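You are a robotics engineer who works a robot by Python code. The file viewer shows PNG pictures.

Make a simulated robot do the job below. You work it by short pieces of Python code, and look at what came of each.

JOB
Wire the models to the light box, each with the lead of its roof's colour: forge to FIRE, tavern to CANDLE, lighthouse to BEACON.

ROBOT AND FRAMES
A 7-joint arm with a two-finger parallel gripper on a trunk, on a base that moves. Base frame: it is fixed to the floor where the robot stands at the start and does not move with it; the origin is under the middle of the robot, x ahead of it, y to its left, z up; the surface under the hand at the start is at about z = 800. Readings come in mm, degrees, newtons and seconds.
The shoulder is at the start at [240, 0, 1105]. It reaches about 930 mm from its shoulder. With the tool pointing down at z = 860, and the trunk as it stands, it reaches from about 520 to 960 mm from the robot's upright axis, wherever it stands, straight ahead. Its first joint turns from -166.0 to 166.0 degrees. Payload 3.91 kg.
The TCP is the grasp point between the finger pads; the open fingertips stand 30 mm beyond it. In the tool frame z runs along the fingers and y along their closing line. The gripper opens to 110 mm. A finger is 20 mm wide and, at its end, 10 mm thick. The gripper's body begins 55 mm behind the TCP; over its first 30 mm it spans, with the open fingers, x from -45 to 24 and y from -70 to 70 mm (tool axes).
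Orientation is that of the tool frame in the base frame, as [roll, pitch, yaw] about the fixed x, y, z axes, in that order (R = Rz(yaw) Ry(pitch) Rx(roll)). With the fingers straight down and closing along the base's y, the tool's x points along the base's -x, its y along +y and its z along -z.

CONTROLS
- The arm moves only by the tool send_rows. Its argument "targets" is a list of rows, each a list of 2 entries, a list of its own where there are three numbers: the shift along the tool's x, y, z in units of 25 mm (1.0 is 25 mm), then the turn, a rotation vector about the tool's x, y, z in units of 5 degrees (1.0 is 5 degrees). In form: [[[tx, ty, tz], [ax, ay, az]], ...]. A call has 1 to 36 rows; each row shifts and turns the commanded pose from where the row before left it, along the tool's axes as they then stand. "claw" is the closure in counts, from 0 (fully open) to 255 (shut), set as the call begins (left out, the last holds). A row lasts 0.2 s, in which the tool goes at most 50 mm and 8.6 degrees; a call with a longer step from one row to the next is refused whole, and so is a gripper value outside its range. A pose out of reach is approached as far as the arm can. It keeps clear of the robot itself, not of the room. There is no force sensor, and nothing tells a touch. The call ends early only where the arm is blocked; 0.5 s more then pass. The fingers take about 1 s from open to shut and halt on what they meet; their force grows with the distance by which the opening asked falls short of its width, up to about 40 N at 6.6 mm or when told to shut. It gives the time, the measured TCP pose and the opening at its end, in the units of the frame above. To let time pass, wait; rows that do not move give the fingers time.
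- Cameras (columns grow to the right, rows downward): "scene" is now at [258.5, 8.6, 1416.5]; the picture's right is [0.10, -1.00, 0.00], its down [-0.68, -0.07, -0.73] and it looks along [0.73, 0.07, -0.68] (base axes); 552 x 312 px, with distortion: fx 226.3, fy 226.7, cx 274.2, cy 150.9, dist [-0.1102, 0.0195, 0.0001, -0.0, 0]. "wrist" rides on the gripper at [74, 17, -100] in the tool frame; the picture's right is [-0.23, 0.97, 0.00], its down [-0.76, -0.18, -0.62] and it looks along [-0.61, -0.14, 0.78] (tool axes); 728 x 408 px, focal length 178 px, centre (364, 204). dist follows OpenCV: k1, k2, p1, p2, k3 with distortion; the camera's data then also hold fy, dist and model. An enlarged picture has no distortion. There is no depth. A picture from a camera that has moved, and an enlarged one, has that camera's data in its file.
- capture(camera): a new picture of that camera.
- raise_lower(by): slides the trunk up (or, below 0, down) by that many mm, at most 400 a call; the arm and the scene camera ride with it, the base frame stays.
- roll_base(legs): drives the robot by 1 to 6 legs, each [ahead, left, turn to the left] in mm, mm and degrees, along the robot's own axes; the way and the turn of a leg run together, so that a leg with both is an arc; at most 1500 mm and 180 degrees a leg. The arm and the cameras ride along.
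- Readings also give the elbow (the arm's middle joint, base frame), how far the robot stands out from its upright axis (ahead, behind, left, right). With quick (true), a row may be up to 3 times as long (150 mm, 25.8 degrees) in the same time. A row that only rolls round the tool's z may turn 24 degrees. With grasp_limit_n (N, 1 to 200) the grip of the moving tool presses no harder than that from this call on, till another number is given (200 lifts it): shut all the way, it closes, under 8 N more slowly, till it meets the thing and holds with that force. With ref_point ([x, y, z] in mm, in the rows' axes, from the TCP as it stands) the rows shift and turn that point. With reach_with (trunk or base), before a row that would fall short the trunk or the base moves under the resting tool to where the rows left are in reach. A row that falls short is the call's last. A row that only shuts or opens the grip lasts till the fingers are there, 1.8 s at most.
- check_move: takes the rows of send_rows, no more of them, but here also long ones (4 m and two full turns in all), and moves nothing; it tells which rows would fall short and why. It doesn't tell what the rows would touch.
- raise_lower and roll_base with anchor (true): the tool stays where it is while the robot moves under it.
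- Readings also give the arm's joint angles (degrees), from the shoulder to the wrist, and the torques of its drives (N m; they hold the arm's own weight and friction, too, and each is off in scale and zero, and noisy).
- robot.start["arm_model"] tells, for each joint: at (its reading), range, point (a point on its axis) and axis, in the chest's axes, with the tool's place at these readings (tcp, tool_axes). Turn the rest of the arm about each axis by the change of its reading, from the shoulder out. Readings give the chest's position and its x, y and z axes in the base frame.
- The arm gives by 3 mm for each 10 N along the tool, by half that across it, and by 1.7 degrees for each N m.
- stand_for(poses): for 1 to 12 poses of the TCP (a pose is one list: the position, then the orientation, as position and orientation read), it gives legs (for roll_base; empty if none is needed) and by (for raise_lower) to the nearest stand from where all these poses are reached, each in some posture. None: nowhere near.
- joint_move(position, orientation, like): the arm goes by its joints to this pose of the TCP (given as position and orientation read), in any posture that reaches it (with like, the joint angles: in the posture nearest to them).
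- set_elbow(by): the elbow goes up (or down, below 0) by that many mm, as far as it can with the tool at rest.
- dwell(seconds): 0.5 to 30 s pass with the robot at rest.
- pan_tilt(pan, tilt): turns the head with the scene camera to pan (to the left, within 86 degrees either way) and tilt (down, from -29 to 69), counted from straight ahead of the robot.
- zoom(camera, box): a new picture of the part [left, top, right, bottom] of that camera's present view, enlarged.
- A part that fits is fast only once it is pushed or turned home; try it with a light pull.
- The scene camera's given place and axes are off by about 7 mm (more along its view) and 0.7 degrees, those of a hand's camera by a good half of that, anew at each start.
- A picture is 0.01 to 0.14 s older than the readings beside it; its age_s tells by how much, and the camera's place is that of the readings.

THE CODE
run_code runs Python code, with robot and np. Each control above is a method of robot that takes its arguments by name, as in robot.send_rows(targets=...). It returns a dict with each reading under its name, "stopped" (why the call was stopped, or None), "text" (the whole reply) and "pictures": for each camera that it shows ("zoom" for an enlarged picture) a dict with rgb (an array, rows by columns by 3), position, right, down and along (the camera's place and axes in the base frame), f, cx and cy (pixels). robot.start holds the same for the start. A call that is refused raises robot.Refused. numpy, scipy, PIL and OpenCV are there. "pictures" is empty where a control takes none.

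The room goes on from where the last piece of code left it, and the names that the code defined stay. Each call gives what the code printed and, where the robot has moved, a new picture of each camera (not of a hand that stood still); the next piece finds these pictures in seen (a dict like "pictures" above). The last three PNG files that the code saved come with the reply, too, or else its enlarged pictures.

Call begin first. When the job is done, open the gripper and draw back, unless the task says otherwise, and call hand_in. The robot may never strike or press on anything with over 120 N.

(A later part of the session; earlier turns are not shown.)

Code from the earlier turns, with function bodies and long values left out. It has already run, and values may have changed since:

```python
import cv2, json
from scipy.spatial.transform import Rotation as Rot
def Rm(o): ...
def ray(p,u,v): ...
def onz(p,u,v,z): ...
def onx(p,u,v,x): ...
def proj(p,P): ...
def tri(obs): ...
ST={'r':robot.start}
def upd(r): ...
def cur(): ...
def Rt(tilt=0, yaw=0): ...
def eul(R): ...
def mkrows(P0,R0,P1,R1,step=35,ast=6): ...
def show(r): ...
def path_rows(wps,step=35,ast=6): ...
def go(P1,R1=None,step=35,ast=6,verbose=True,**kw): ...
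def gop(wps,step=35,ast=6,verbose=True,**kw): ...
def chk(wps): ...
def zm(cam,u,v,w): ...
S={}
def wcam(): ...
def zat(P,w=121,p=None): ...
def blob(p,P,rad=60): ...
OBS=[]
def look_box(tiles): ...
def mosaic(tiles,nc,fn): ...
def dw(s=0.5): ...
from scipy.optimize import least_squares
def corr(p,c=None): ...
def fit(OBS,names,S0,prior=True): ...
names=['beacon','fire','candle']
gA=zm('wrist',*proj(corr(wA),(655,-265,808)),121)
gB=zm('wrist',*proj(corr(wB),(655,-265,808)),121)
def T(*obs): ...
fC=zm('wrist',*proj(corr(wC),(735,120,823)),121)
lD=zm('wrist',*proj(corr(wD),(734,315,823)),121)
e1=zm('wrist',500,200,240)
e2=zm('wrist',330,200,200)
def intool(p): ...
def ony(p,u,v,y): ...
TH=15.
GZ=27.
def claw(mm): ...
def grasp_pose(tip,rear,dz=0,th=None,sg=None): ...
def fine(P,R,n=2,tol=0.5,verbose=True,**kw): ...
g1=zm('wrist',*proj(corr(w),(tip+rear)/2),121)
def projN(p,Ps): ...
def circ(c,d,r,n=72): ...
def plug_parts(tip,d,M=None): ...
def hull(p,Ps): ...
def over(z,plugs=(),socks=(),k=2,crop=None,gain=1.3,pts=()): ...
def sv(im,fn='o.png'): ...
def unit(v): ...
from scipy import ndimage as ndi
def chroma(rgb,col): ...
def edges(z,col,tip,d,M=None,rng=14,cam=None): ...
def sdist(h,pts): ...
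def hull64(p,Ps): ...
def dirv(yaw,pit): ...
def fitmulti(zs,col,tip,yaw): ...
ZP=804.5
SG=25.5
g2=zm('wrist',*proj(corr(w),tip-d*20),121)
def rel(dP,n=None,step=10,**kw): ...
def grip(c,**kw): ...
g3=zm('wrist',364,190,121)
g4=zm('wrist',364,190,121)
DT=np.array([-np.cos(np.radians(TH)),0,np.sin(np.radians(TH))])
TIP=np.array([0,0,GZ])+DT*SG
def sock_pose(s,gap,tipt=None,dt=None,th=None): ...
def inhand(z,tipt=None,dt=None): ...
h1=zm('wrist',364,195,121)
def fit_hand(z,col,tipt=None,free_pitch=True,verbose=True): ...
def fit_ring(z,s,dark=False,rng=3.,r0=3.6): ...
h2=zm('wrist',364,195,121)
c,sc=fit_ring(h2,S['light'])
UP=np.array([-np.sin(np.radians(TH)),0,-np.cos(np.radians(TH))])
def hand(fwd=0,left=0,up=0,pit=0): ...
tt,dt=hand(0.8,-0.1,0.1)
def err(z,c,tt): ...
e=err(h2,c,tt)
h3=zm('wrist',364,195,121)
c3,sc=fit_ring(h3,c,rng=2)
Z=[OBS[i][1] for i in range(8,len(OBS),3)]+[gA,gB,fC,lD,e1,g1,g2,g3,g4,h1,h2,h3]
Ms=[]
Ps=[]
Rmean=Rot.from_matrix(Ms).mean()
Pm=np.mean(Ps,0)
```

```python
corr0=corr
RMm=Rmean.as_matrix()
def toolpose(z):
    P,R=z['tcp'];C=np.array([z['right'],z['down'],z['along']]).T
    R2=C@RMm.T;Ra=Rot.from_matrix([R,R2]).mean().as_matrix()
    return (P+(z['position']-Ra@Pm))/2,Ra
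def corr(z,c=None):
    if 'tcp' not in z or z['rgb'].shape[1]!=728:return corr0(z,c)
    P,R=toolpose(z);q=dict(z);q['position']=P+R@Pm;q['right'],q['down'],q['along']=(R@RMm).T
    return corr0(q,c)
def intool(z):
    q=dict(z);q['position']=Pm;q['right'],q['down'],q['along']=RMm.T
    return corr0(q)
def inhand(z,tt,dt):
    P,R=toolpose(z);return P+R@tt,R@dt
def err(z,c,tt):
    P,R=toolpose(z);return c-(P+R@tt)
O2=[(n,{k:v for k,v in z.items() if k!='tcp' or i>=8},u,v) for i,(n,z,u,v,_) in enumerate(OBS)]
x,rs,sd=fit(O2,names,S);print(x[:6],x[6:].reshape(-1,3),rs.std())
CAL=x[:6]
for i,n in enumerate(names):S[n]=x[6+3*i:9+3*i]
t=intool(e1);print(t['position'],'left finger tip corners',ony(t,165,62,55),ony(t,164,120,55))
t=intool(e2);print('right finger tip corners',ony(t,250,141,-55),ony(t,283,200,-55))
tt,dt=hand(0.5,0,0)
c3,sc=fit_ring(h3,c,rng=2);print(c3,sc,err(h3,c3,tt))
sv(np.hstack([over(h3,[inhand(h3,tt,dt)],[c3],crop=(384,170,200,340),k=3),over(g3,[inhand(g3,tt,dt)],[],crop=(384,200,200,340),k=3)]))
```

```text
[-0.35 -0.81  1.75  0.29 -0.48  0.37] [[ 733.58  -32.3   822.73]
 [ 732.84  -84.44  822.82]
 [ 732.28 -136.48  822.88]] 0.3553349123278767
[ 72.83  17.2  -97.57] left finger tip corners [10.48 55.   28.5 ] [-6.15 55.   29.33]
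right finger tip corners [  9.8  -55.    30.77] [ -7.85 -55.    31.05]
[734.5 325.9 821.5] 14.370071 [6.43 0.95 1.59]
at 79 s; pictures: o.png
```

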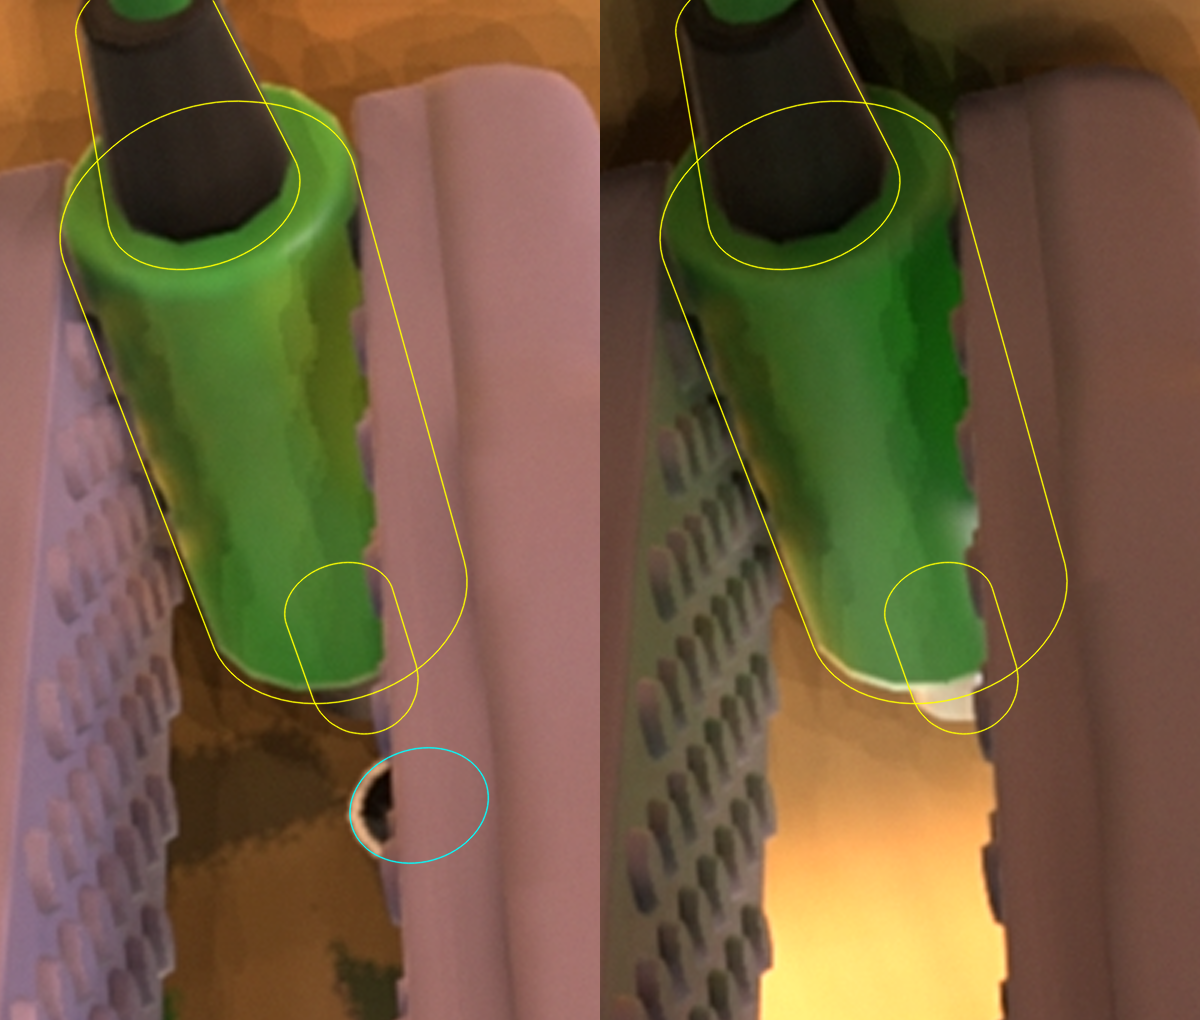

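```python
tt,dt=hand(-0.3,0,-0.3)
def look(c,dark=False,rng=2,k=3):
    z=zm('wrist',364,195,121);c2,sc=fit_ring(z,c,dark=dark,rng=rng);e=err(z,c2,tt)
    print('ring',c2,round(float(sc),1),'err',e,'err vs prior',err(z,c,tt),'tool',toolpose(z)[0])
    return z,c2,e,over(z,[inhand(z,tt,dt)],[c2],crop=(384,170,200,340),k=k)
e=err(h3,c3,tt);rel(e-[3.5,0,0]);show(dw())
z,c4,e,im=look(c3);sv(im);print(ST['r']['joint torques'])
```

```text
t 80.1 pos [698.9, 325.3, 849.3] ori [180.0, 15.0, 179.9] open 11.3 stop None q [-87.7, 90.7, 98.0, 98.7, 93.7, 67.3, 168.3] elb [291.3, 356.2, 1098.2]
ring [734.5  325.85 822.05] 11.4 err [ 3.65  0.75 -0.72] err vs prior [ 3.65  0.8  -1.27] tool [698.68 325.15 849.16]
[-0.48, 23.74, -12.8, 1.29, -0.08, -0.24, -0.16]
at 80 s; pictures: scene, wrist, o.png
```

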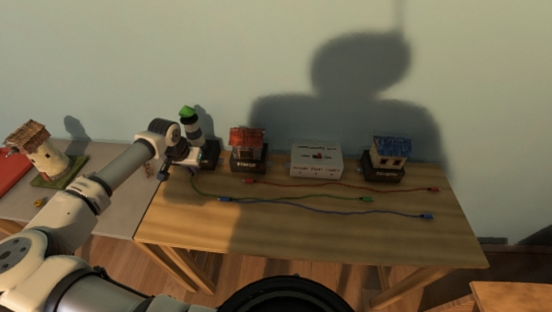

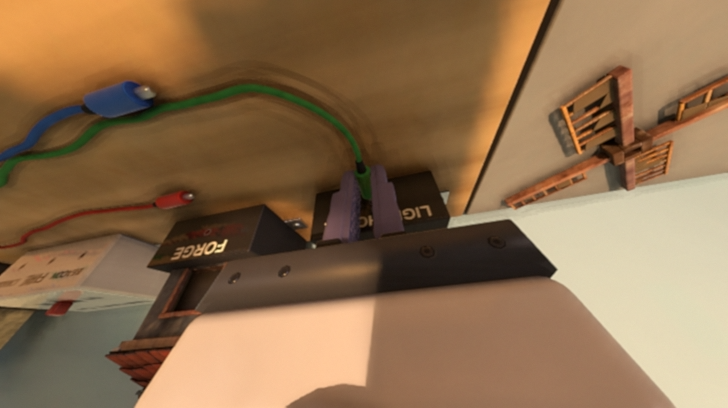

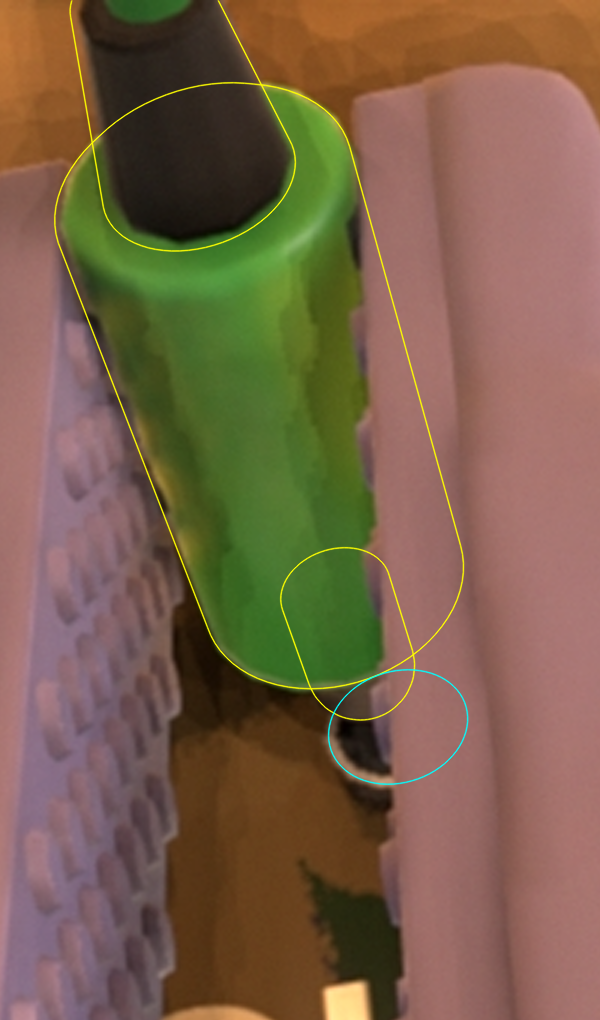

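```python
tt,dt=hand(-0.3,0.2,-0.3)
rel([6.5,0.3,-0.2],step=2);show(dw());print(ST['r']['joint torques'])
z,c5,e,im=look(c4,rng=1.5);sv(im)
```

```text
t 81.8 pos [704.3, 325.8, 849.3] ori [179.8, 14.6, -180.0] open 11.5 stop None q [-86.7, 90.7, 97.9, 97.5, 93.4, 67.7, 168.4] elb [292.5, 355.1, 1095.1]
[3.04, 22.83, -14.29, 1.04, 0.02, -1.32, -0.09]
ring [734.5  325.65 821.25] 4.1 err [-1.32 -0.66 -1.62] err vs prior [-1.32 -0.46 -0.82] tool [703.77 326.02 849.42]
at 82 s; pictures: scene, wrist, o.png
```

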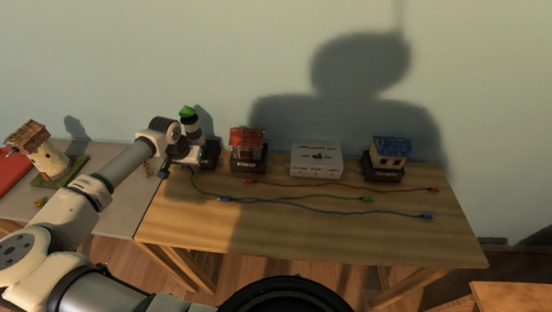

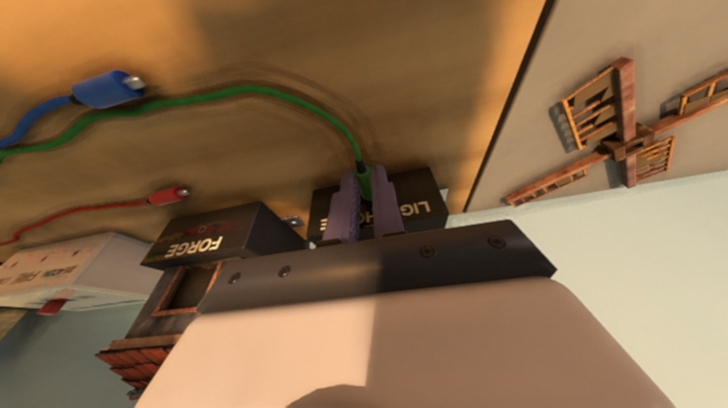

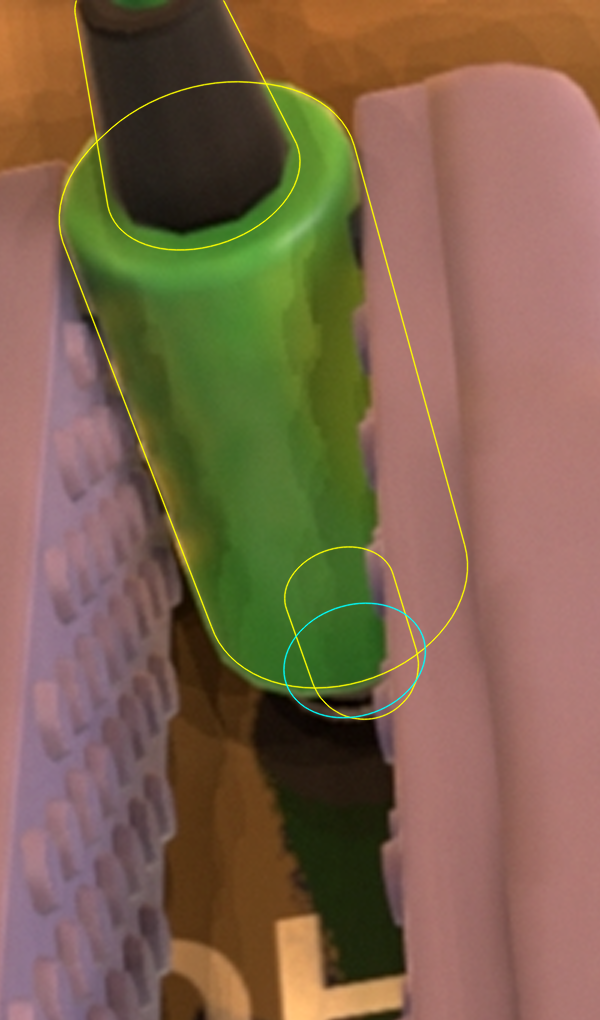

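```python
AM=robot.start['arm_model']
def fk(q):
    Rr=np.eye(3);t=np.zeros(3);axes=[];pts=[]
    for i in range(7):
        a=Rr@np.array(AM['axis'][i]);a/=np.linalg.norm(a);p=Rr@np.array(AM['point'][i])+t
        axes.append(a);pts.append(p)
        D=Rot.from_rotvec(a*np.radians(q[i]-AM['at'][i])).as_matrix()
        Rr=D@Rr;t=D@(t-p)+p
    return Rr@np.array(AM['tcp'])+t,Rr@np.array(AM['tool_axes']).T,np.array(axes),np.array(pts)
def jac(r,off=None):
    P,R,A,Q=fk(r['joint angles']);P=P+R@(tt if off is None else off)
    return np.cross(A,P-Q)/1000
def tq(n=3):
    return np.mean([dw()['joint torques'] for i in range(n)],0)
def force(t1,t0):
    J=jac(ST['r']);W=1/np.array([.8,1.2,1.,.5,.12,.12,.08])
    F=np.linalg.lstsq(J*W[:,None],(np.array(t1)-t0)*W,rcond=None)[0]
    return F
r=ST['r'];P,R,A,Q=fk(r['joint angles']);print(P+r['chest position'],r['position']);print(jac(r))
t0=np.array([-0.48, 23.74, -12.8, 1.29, -0.08, -0.24, -0.16]);t1=tq();print(t1,'force by robot',force(t1,t0))
sc=robot.capture(camera='scene')['pictures']['scene']
s2=zm('scene',*proj(sc,(720,326,825)),92)
```

```text
[703.33 326.12 851.26] [704.3, 325.8, 849.3]
[[ 0.33 -0.5   0.  ]
 [ 0.02  0.27  0.35]
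 [-0.28  0.02 -0.48]
 [-0.04 -0.47 -0.  ]
 [ 0.04  0.21  0.02]
 [-0.22  0.05 -0.08]
 [ 0.   -0.02  0.  ]]
[  3.04  22.42 -14.03   1.21   0.01  -1.41  -0.09] force by robot [ 6.42 -0.78 -2.71]
at 83 s; pictures: scene, wrist, 195_zoom.png
```

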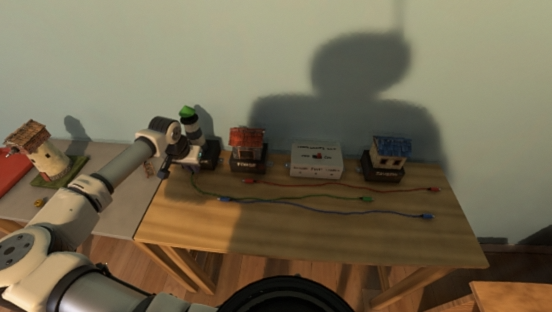

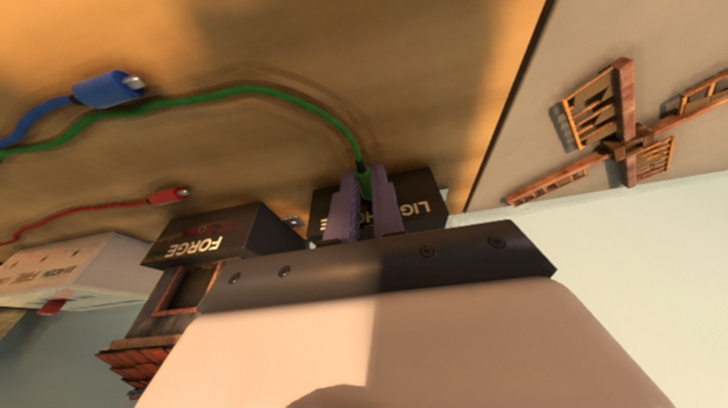

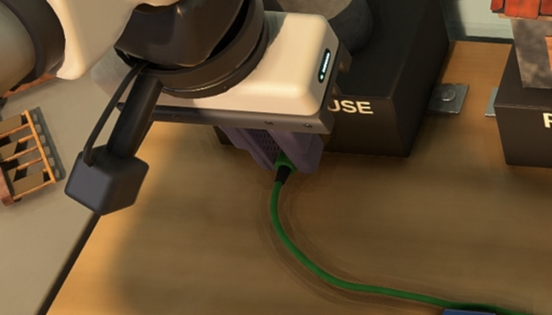

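```python
def step(dP,t0,n=2):
    rel(dP,n=n);t1=tq(2);r=ST['r'];F=force(t1,t0)
    print('pos',r['position'],r['orientation'],'open',r['opening'],'F',F)
    return F
step([0.5,0,0.7],t0)
step([1.5,0,0.3],t0)
z,c5,e,im=look(c4,rng=0.25);sv(im)
```

```text
pos [704.2, 327.2, 850.2] [179.8, 14.5, -180.0] open 11.5 F [ 7.15 -0.5  -2.19]
pos [704.5, 327.2, 850.2] [179.8, 14.5, -180.0] open 11.5 F [ 7.79 -0.58 -1.87]
ring [734.5 326.4 821.8] -1.0 err [-1.84 -1.01 -1.84] err vs prior [-1.84 -1.56 -1.59] tool [704.38 327.11 850.3 ]
at 87 s; pictures: scene, wrist, o.png
```

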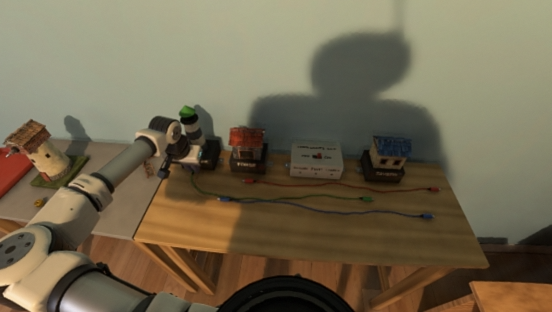

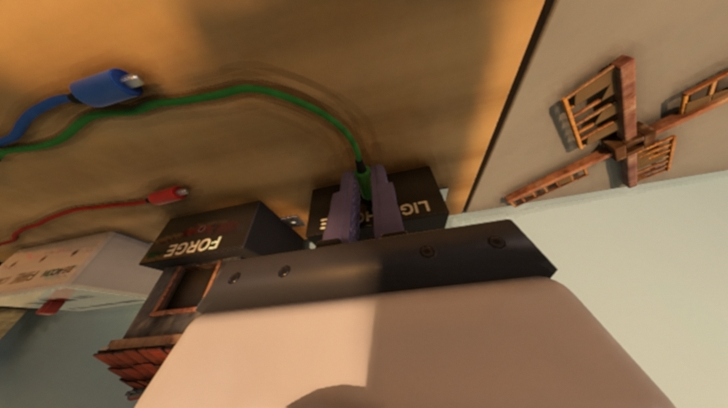

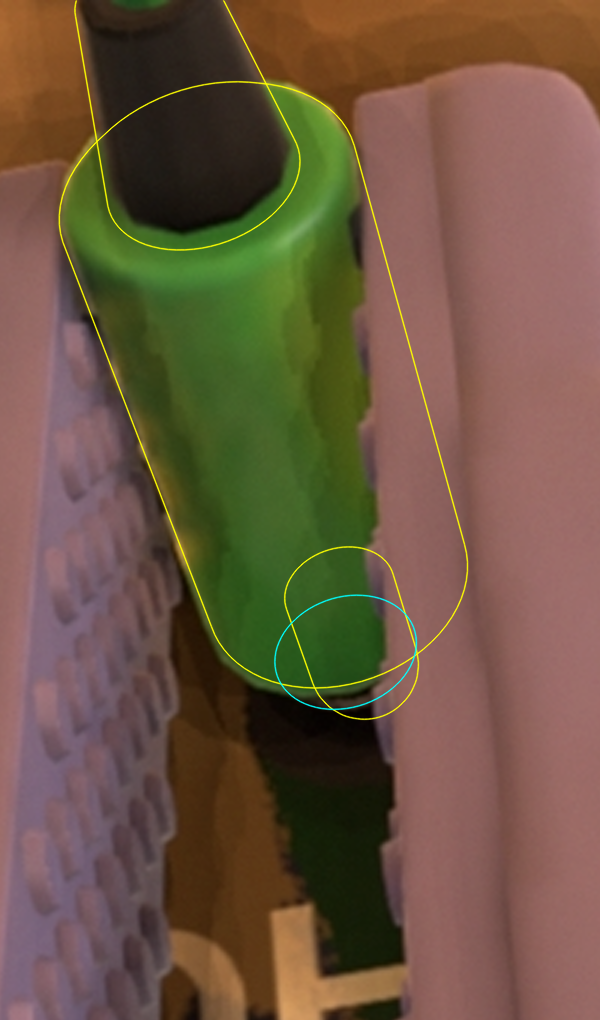

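```python
ims=[im]
for i in range(2):
    F=step([1.5,0,0.1],t0);print(ST['r']['joint torques'])
    z,c5,e,im=look(c4,rng=0.0);ims.append(im)
    if F[0]>16:break
sv(np.hstack(ims))
```

```text
pos [706.2, 326.6, 851.6] [179.7, 14.6, 179.9] open 11.5 F [ 6.45 -1.05  0.6 ]
[3.63, 23.47, -15.57, 1.26, 0.02, -1.61, -0.09]
ring [734.5  326.15 822.35] -1.6 err [-3.38 -0.57 -2.2 ] err vs prior [-3.38 -0.87 -2.5 ] tool [705.9  326.44 851.18]
pos [708.1, 326.3, 850.8] [179.7, 14.6, 179.9] open 11.5 F [ 6.65 -1.06 -0.15]
[3.54, 23.44, -15.39, 1.51, -0.04, -1.65, -0.12]
ring [734.5  326.15 822.2 ] -0.9 err [-5.47 -0.32 -1.89] err vs prior [-5.47 -0.62 -2.04] tool [707.98 326.15 850.7 ]
at 90 s; pictures: scene, wrist, o.png
```

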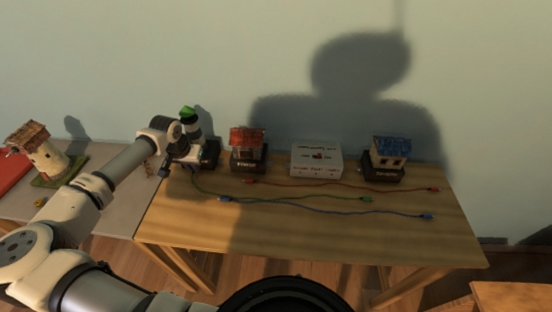

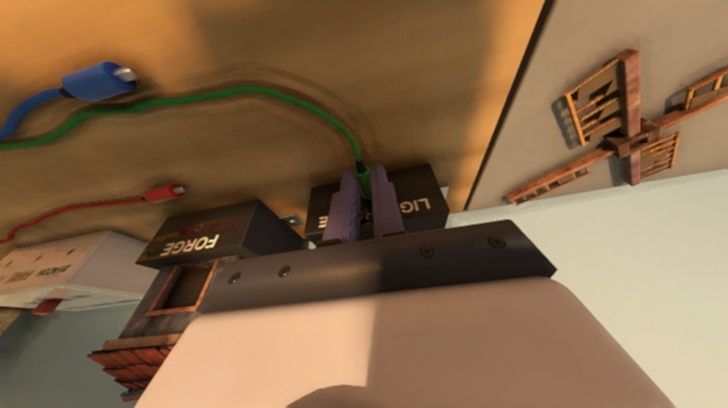

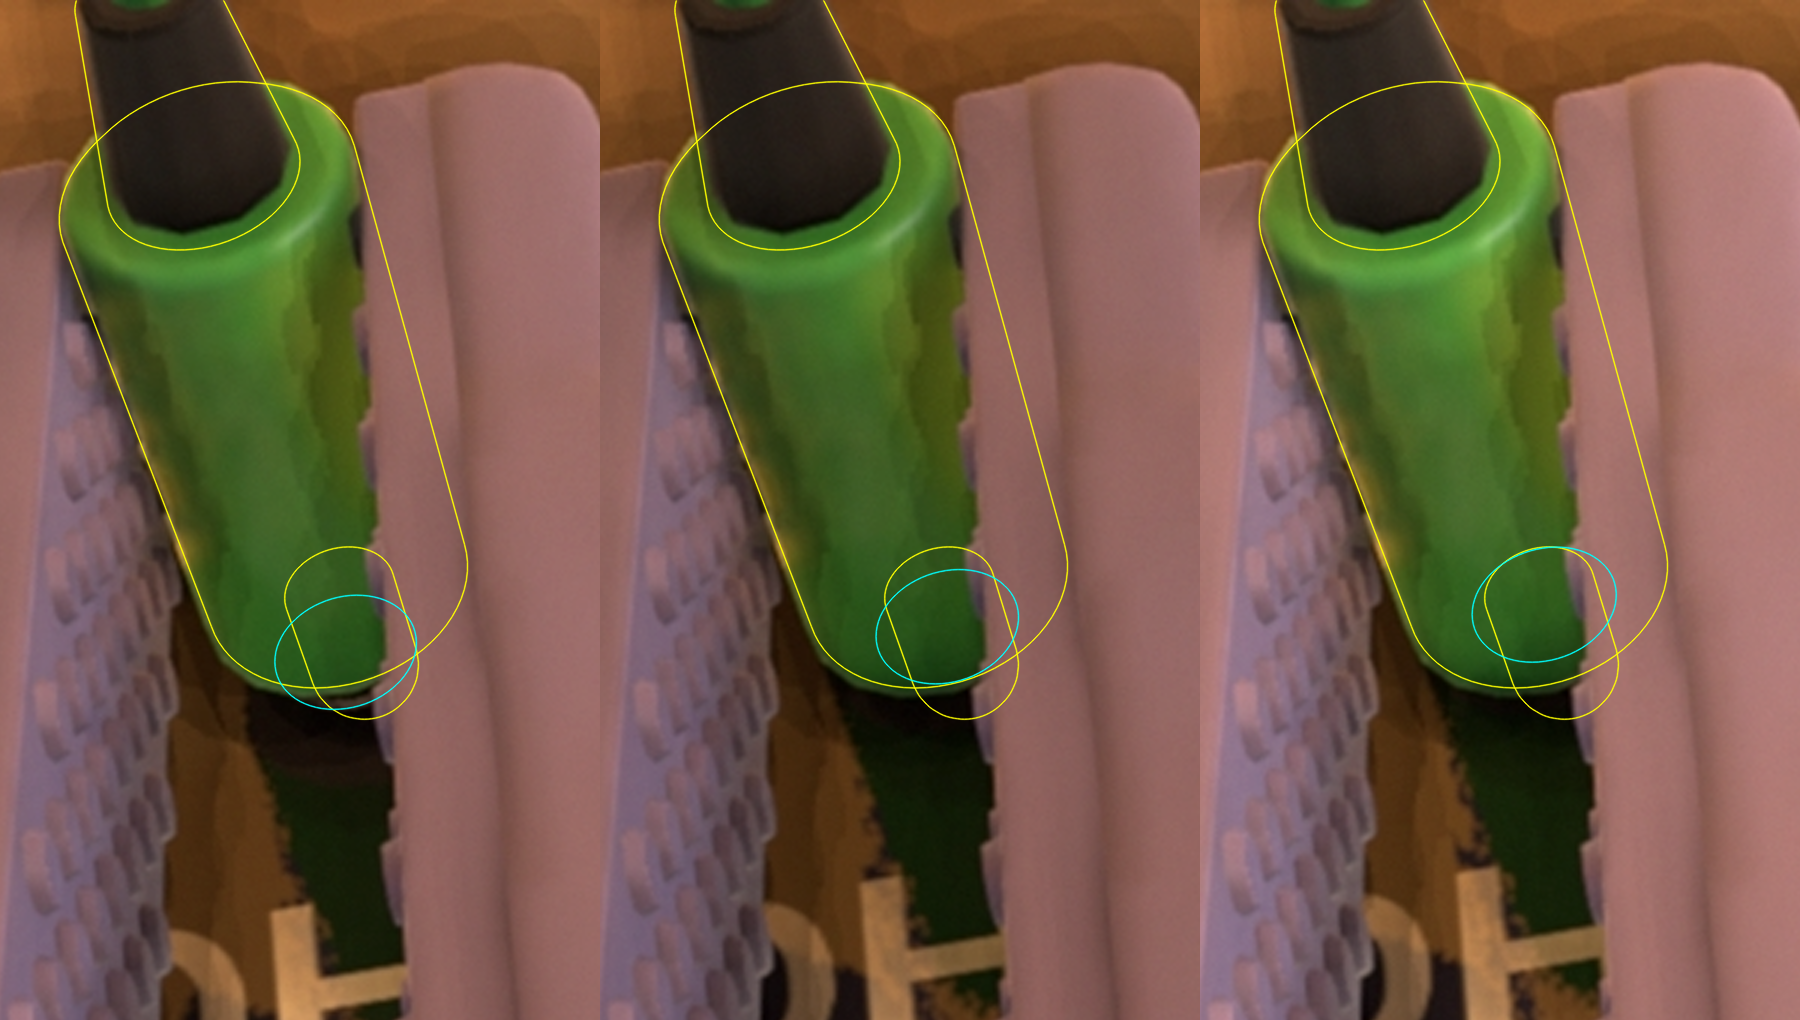

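```python
for i in range(7):
    F=step([1.3,0,-0.05],t0)
    if F[0]>16:break
z,c5,e,im=look(c4,rng=0.0);sv(im)
```

```text
pos [708.1, 326.9, 851.2] [179.7, 14.5, 179.8] open 11.5 F [ 7.78 -0.91  0.41]
pos [708.2, 326.9, 851.2] [179.9, 14.3, 179.9] open 11.5 F [10.48 -0.48 -1.46]
pos [708.3, 326.9, 851.3] [179.9, 14.0, 180.0] open 11.5 F [12.86  0.15 -1.49]
pos [708.4, 327.0, 851.4] [179.9, 13.9, 180.0] open 11.5 F [15.    0.56 -1.41]
pos [708.6, 327.0, 851.5] [180.0, 13.6, 179.9] open 11.5 F [19.17  0.76 -0.82]
ring [734.5  326.15 821.75] -2.2 err [-6.3  -0.64 -2.05] err vs prior [-6.3  -0.94 -1.75] tool [709.23 326.67 850.93]
at 98 s; pictures: scene, wrist, o.png
```

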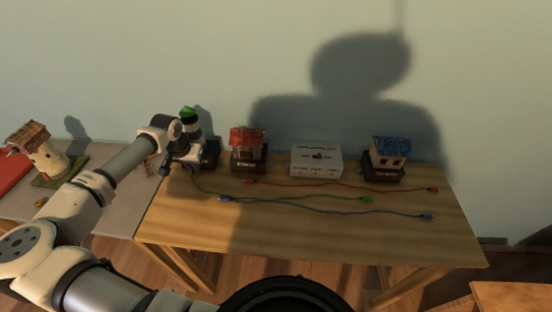

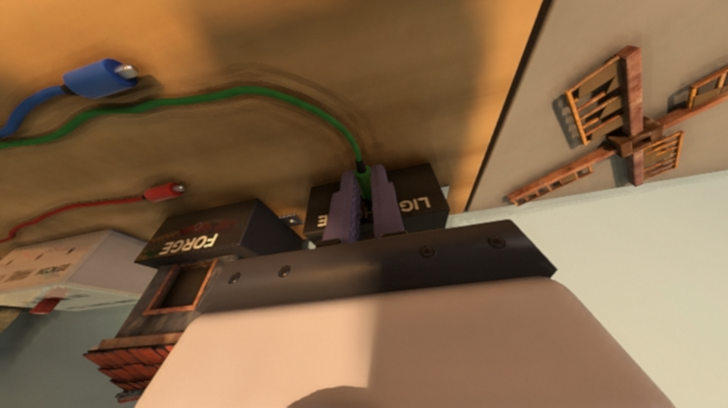

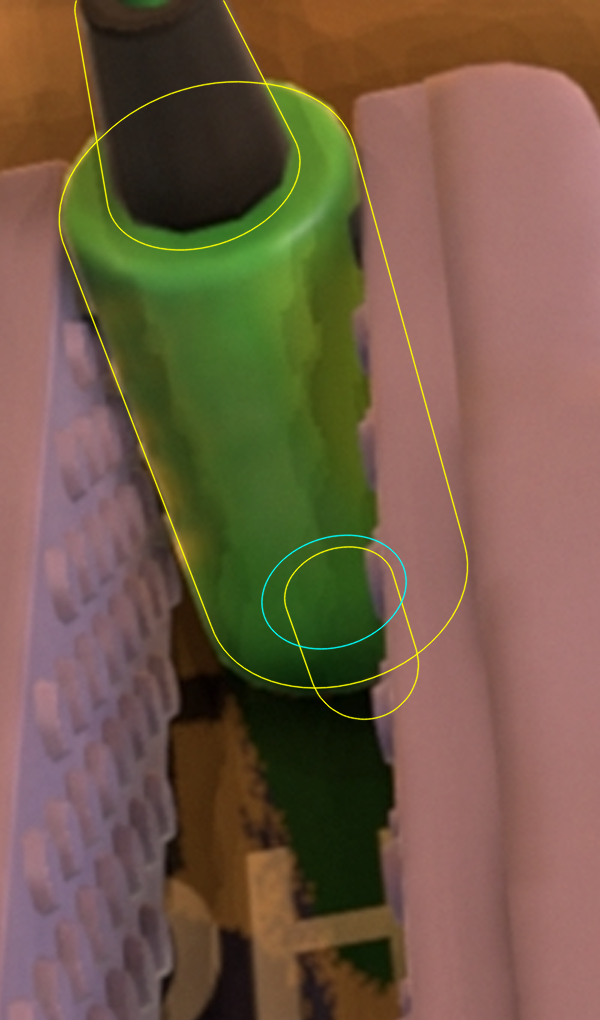

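```python
for i in range(3):
    F=step([1.2,0,0],t0)
    if F[0]>26:break
z,c5,e,im1=look(c4,rng=0.0)
F=step([-6,0,0],t0,n=4)
for i in range(8):
    F=step([-1.5,0,0],t0)
    if F[0]<-2.5:break
z,c5,e,im2=look(c4,rng=0.0);sv(np.hstack([im1,im2]))
```

```text
pos [709.7, 327.4, 850.4] [-179.9, 13.4, 179.8] open 11.5 F [21.18  0.74 -0.44]
pos [709.8, 327.5, 850.5] [-180.0, 13.2, 179.9] open 11.5 F [23.77  0.96 -1.18]
pos [709.8, 327.5, 850.6] [-180.0, 13.1, 179.9] open 11.5 F [25.86  0.91 -0.59]
ring [734.5  325.85 821.75] -2.8 err [-6.68 -1.65 -1.79] err vs prior [-6.68 -1.65 -1.49] tool [709.87 327.37 850.95]
pos [709.4, 327.4, 850.2] [179.8, 13.9, 179.9] open 11.5 F [14.53  0.5  -0.75]
pos [709.3, 327.4, 850.0] [179.9, 14.2, 179.9] open 11.5 F [11.37  0.09 -2.19]
pos [709.1, 327.3, 849.9] [179.7, 14.6, 179.9] open 11.5 F [ 6.33 -0.95 -1.76]
pos [709.6, 326.4, 850.2] [179.9, 14.9, 179.8] open 11.5 F [ 2.87 -0.25 -1.92]
pos [709.4, 326.3, 850.1] [179.8, 15.3, 179.8] open 11.5 F [-1.62 -0.68 -3.94]
pos [709.3, 326.3, 850.0] [179.9, 15.3, 179.8] open 11.5 F [-4.12 -0.68 -1.94]
ring [734.5  326.15 821.75] -2.1 err [-7.15 -0.69 -2.15] err vs prior [-7.15 -0.99 -1.85] tool [709.31 326.67 850.1 ]
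at 112 s; pictures: scene, wrist, o.png
```

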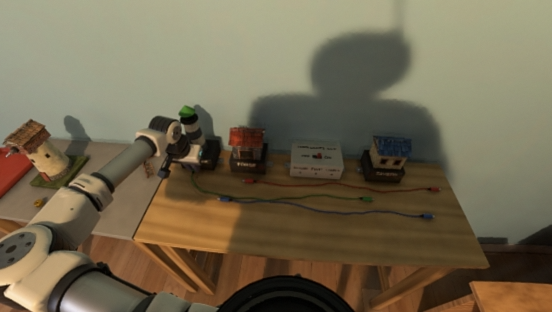

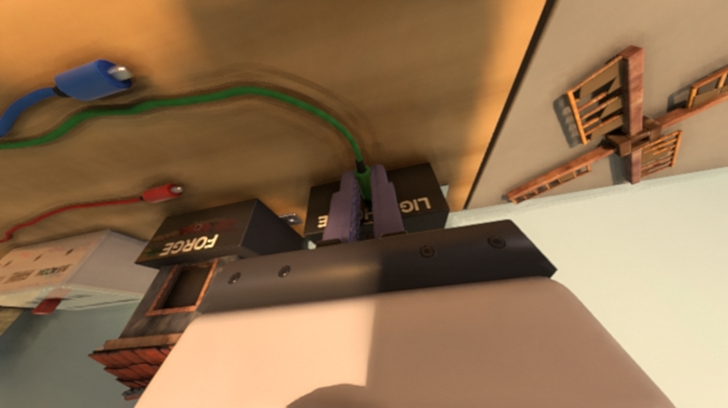

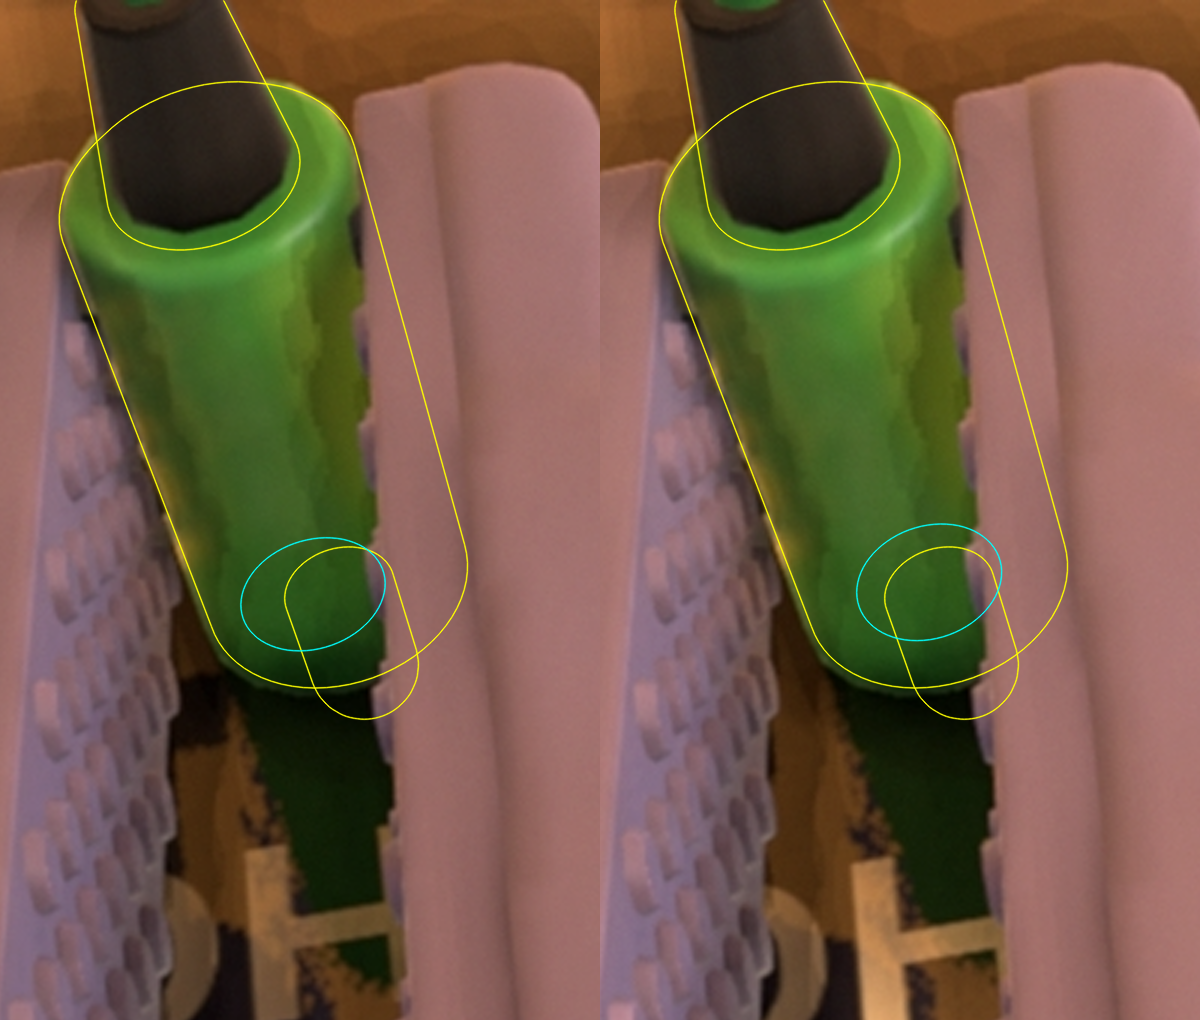

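```python
step([8,0,0.3],t0,n=4)
step([-5,0,0],t0,n=3)
grip(claw(30));rel([-12,0,45],step=15)
go((650,300,900),Rt(15,30),verbose=False)
go((660,230,880),Rt(15,70),verbose=False);show(dw())
w=wcam();v1=zm('wrist',*proj(corr(w),(722,326,823)),121)
sv(over(v1,[(np.array([733.7+8.8,326,822.8]),np.array([1.,0,0]))],[],crop=(364,204,500,408)))
```

```text
pos [710.0, 326.3, 850.6] [179.9, 13.9, 179.9] open 11.5 F [14.93  0.01 -3.41]
pos [709.6, 326.2, 850.2] [179.8, 14.8, 179.9] open 11.5 F [ 3.44 -1.35 -4.2 ]
t 122.3 pos [660.3, 231.3, 879.2] ori [179.7, 14.8, -110.2] open 30.6 stop None q [-80.9, 99.5, 99.2, 115.8, 99.9, 81.8, 73.9] elb [331.1, 346.6, 1153.7]
at 122 s; pictures: scene, wrist, o.png
```

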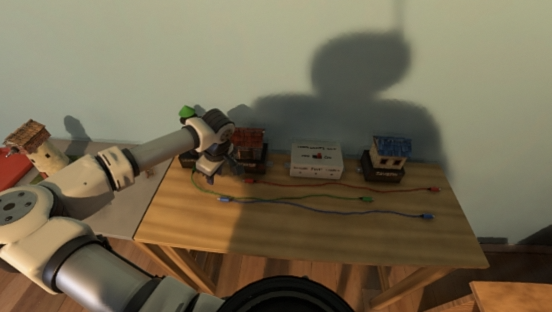

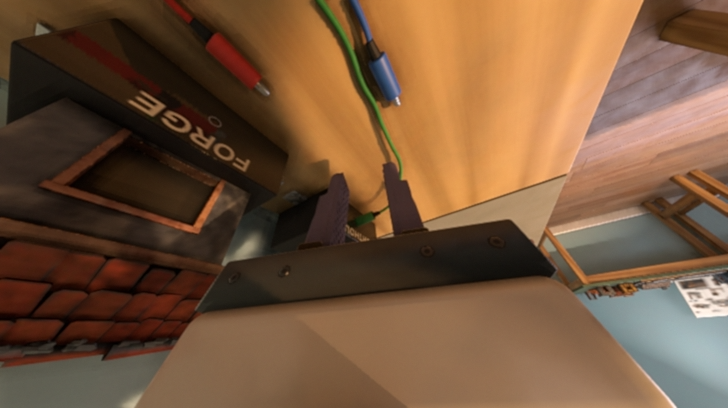

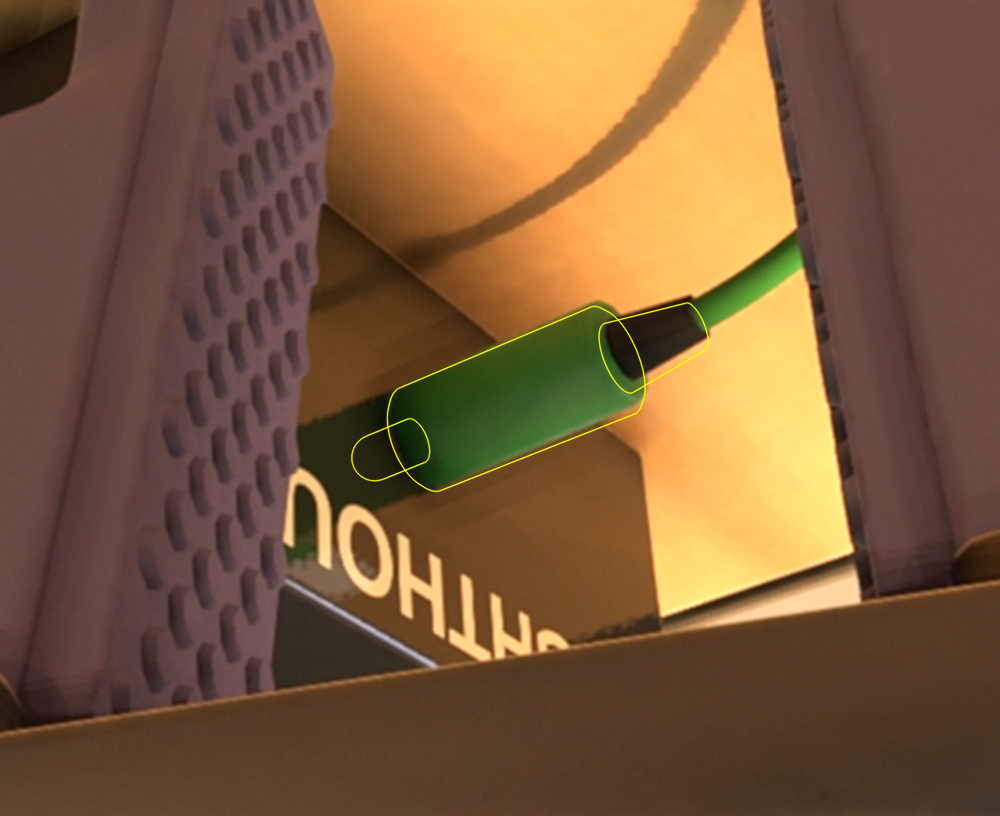

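```python
gop([((620,200,960),Rt(15,40)),((540,-80,1080),Rt(15,0))])
print(chk([((657,-246,900),Rt(15,-93)),((657,-246,831),Rt(15,-93))]))
RG=np.array(AM['range'])
def ik(P,R,q0,w=0.02):
    ch=np.array(ST['r']['chest position'])
    def res(q):
        p,r,_,_=fk(q);return np.r_[p+ch-P,np.degrees(Rot.from_matrix(r.T@R).as_rotvec())*3,(q-q0)*w]
    s=least_squares(res,np.clip(q0,RG[:,0]+.1,RG[:,1]-.1),bounds=(RG[:,0],RG[:,1]));return s.x,np.linalg.norm(s.fun[:6])
q=np.array(ST['r']['joint angles']);qf=q.copy();qf[4]-=180;qf[5]*=-1;qf[6]-=180
print(qf)
for P,R in [((540,-80,1080),Rt(15,0)),((657,-246,831),Rt(15,-93)),((710,-32,850),Rt(15,0)),((705,-450,831),Rt(15,-90)),((650,130,831),Rt(15,90)),((710,146,850),Rt(15,0)),((710,-314,850),Rt(15,0))]:
    print(P,ik(np.array(P,float),R,qf))
```

```text
t 125.6 pos [539.4, -80.5, 1079.7] ori [-179.9, 15.0, -180.0] open 30.6 stop None q [-61.0, 110.4, 60.2, 140.0, 69.4, 90.5, 95.1] elb [427.4, 277.6, 1248.2]
would fall short: row 4, 5 (row 4: joint 7 at its end (1 is at the shoulder); short by 48.0 mm and 16.0 degrees; another posture of the arm reaches the last pose; with reach_with the robot looks for a place from which the rows are in reach)
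[ -61.   110.4   60.2  140.  -110.6  -90.5  -84.9]
(540, -80, 1080) (array([ -61.1 ,  110.32,   60.22,  140.05, -110.53,  -90.53,  -84.69]), np.float64(4.421024840817581e-05))
(657, -246, 831) (array([-30.98,  84.69,  97.59, 110.59, -85.78, -70.19,  13.44]), np.float64(0.019341041479803877))
(710, -32, 850) (array([-54.79,  92.73, 100.48, 119.84, -72.97, -73.6 , -68.37]), np.float64(0.0071574069736770034))
(705, -450, 831) (array([  2.92,  82.85,  92.21,  74.52, -86.98, -71.33,  12.85]), np.float64(0.028620030054123554))
(650, 130, 831) (array([ -69.42,   91.85,  102.98,  119.43,  -75.66,  -89.46, -141.37]), np.float64(0.012698546354443478))
(710, 146, 850) (array([-76.17,  92.71, 100.36, 115.19, -77.93, -68.01, -41.81]), np.float64(0.009905920559311202))
(710, -314, 850) (array([-11.8 ,  90.18,  98.31,  98.18, -73.83, -81.1 , -88.71]), np.float64(0.009170378110261267))
at 126 s; pictures: scene, wrist
```

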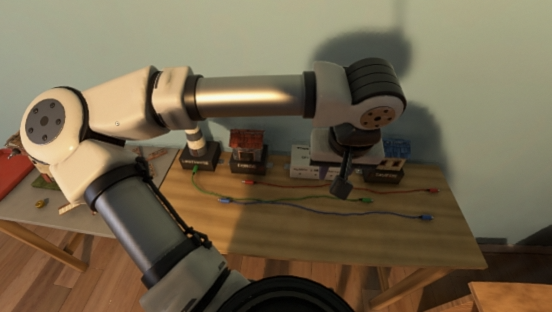

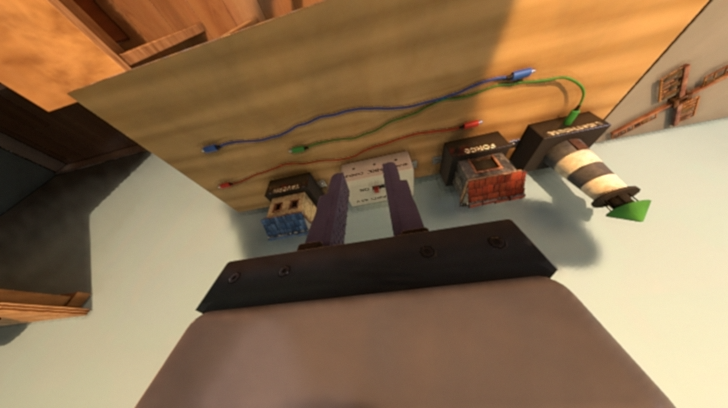

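```python
try:
    r=upd(robot.joint_move(position=[540,-80,1080],orientation=[180,15,180],like=qf.tolist()));show(r)
except robot.Refused as ex:
    print('refused',ex)
```

```text
refused it found no way there; nothing moved
at 126 s; pictures: scene, wrist
```

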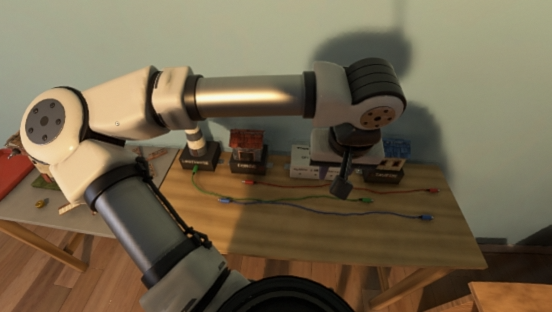

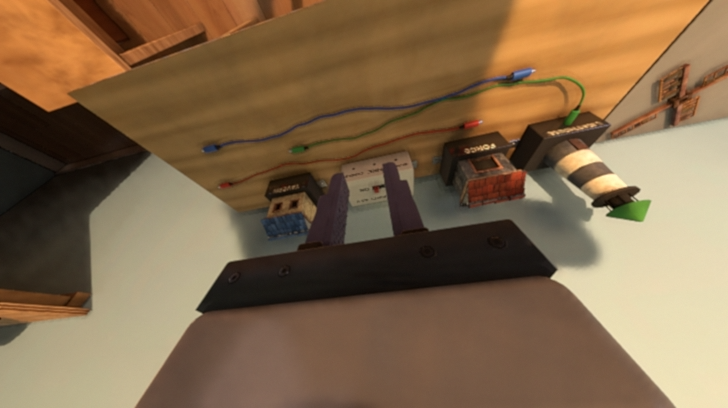

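```python
def jm(qt):
    p,R,_,_=fk(qt);P=p+np.array(ST['r']['chest position'])
    try:
        r=upd(robot.joint_move(position=P.tolist(),orientation=eul(R).tolist(),like=list(map(float,qt))));show(r);return True
    except robot.Refused as ex:
        print('refused',ex,P);return False
q=np.array(ST['r']['joint angles'])
seq=[]
for a in [(69,50,95),(69,15,95),(-110,-15,-85),(-110,-50,-85),(-110.6,-90.5,-85)]:
    qq=q.copy();qq[4:]=a;seq.append(qq);print(fk(qq)[0]+ST['r']['chest position'])
for qq in seq:
    if not jm(qq):break
```

```text
[ 537.95 -213.44 1130.74]
[ 517.35 -278.39 1233.49]
[ 518.21 -278.28 1233.54]
[ 540.53 -213.09 1131.3 ]
[ 539.92  -80.65 1080.32]
t 127.1 pos [537.7, -212.4, 1131.0] ori [-139.3, 17.8, -178.2] open 30.6 stop None q [-60.3, 109.7, 60.1, 140.0, 69.8, 51.1, 94.0] elb [431.9, 273.0, 1245.8]
t 128.6 pos [518.6, -277.6, 1236.4] ori [-103.4, 19.3, -175.8] open 30.6 stop None q [-60.0, 108.8, 59.8, 139.7, 70.8, 16.9, 93.7] elb [432.3, 274.8, 1236.6]
t 133.1 pos [518.1, -279.2, 1235.5] ori [-103.6, 20.4, -175.6] open 30.6 stop None q [-60.0, 109.2, 60.2, 140.1, -106.3, -16.4, -88.2] elb [431.8, 275.2, 1242.1]
t 134.6 pos [540.8, -213.5, 1132.4] ori [-139.0, 18.9, -178.3] open 30.6 stop None q [-59.7, 108.1, 59.5, 140.1, -108.3, -52.4, -86.5] elb [436.3, 274.5, 1236.7]
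t 136.1 pos [537.8, -80.4, 1081.0] ori [-179.8, 15.0, -179.7] open 30.6 stop None q [-61.2, 110.3, 59.8, 140.2, -110.8, -90.5, -85.1] elb [423.7, 276.7, 1247.0]
at 136 s; pictures: scene, wrist
```

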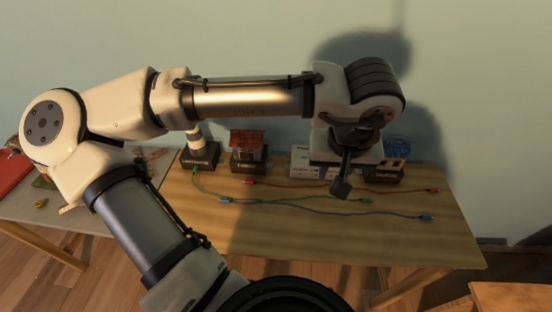

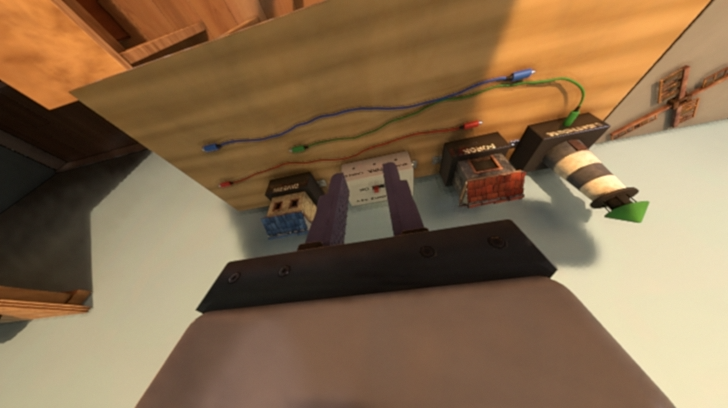

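```python
def find_plug(z,col,tip0,yaw0,rg=12,ry=15):
    q=corr(z);c,thr=chroma(z['rgb'],col);m=cv2.GaussianBlur((c>thr).astype(np.float32),(0,0),2)*2-1
    def sc(x):
        h=hull(q,plug_parts(np.array([x[0],x[1],ZP]),dirv(x[2],0))[1][::4]);mk=np.zeros(m.shape,np.uint8)
        cv2.fillConvexPoly(mk,np.round(h).astype(np.int32),1);return -m[mk>0].sum()
    from scipy.optimize import minimize
    L=[(sc((tip0[0]+a,tip0[1]+b,yaw0)),a,b) for a in np.arange(-rg,rg+1,3) for b in np.arange(-rg,rg+1,3)]
    _,a,b=min(L);x=np.array([tip0[0]+a,tip0[1]+b,yaw0])
    x=minimize(sc,x,method='Nelder-Mead',options=dict(initial_simplex=x+np.r_[np.zeros((1,3)),np.diag([2,2,ry/2])],xatol=.05,fatol=2)).x
    for rng in(8,5):
        E=edges(z,col,np.array([x[0],x[1],ZP]),dirv(x[2],0),rng=rng)
        s=least_squares(lambda x:sdist(hull64(q,plug_parts(np.array([x[0],x[1],ZP]),dirv(x[2],0))[1]),E)+0.8,x,loss='cauchy',f_scale=2);x=s.x
    print('plug',x,len(E),np.median(np.abs(s.fun)))
    return np.array([x[0],x[1],ZP]),x[2]
def see_plug(col,tip0,yaw0,**kw):
    w=wcam();z=zm('wrist',*proj(corr(w),np.array(tip0)-dirv(yaw0,0)*22),121)
    tp,yw=find_plug(z,col,tip0,yaw0,**kw)
    return tp,yw,over(z,[(tp,dirv(yw,0))],crop=(364,204,400,408))
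def gp(tp,yw,**kw): return grasp_pose(tp,tp-dirv(yw,0)*10,**kw)[:2]
tp,yw=np.array([657,-278.6,ZP]),-93
P,R=gp(tp,yw)
print(chk([(P+[-30,0,120],R),(P,R)]))
gop([(P+[-30,0,120],R),(P+[0,0,40],R)],verbose=False);show(dw())
tp,yw,im=see_plug('g',tp,yw);sv(im)
```

```text
every row is in reach
t 140.8 pos [658.6, -245.5, 871.4] ori [-179.8, 14.8, 87.3] open 30.6 stop None q [-31.3, 84.4, 91.9, 111.2, -87.6, -75.9, 13.2] elb [561.2, 158.7, 1071.0]
plug [ 657.88 -267.78  -92.94] 117 1.1972754671205876
at 141 s; pictures: scene, wrist, o.png
```

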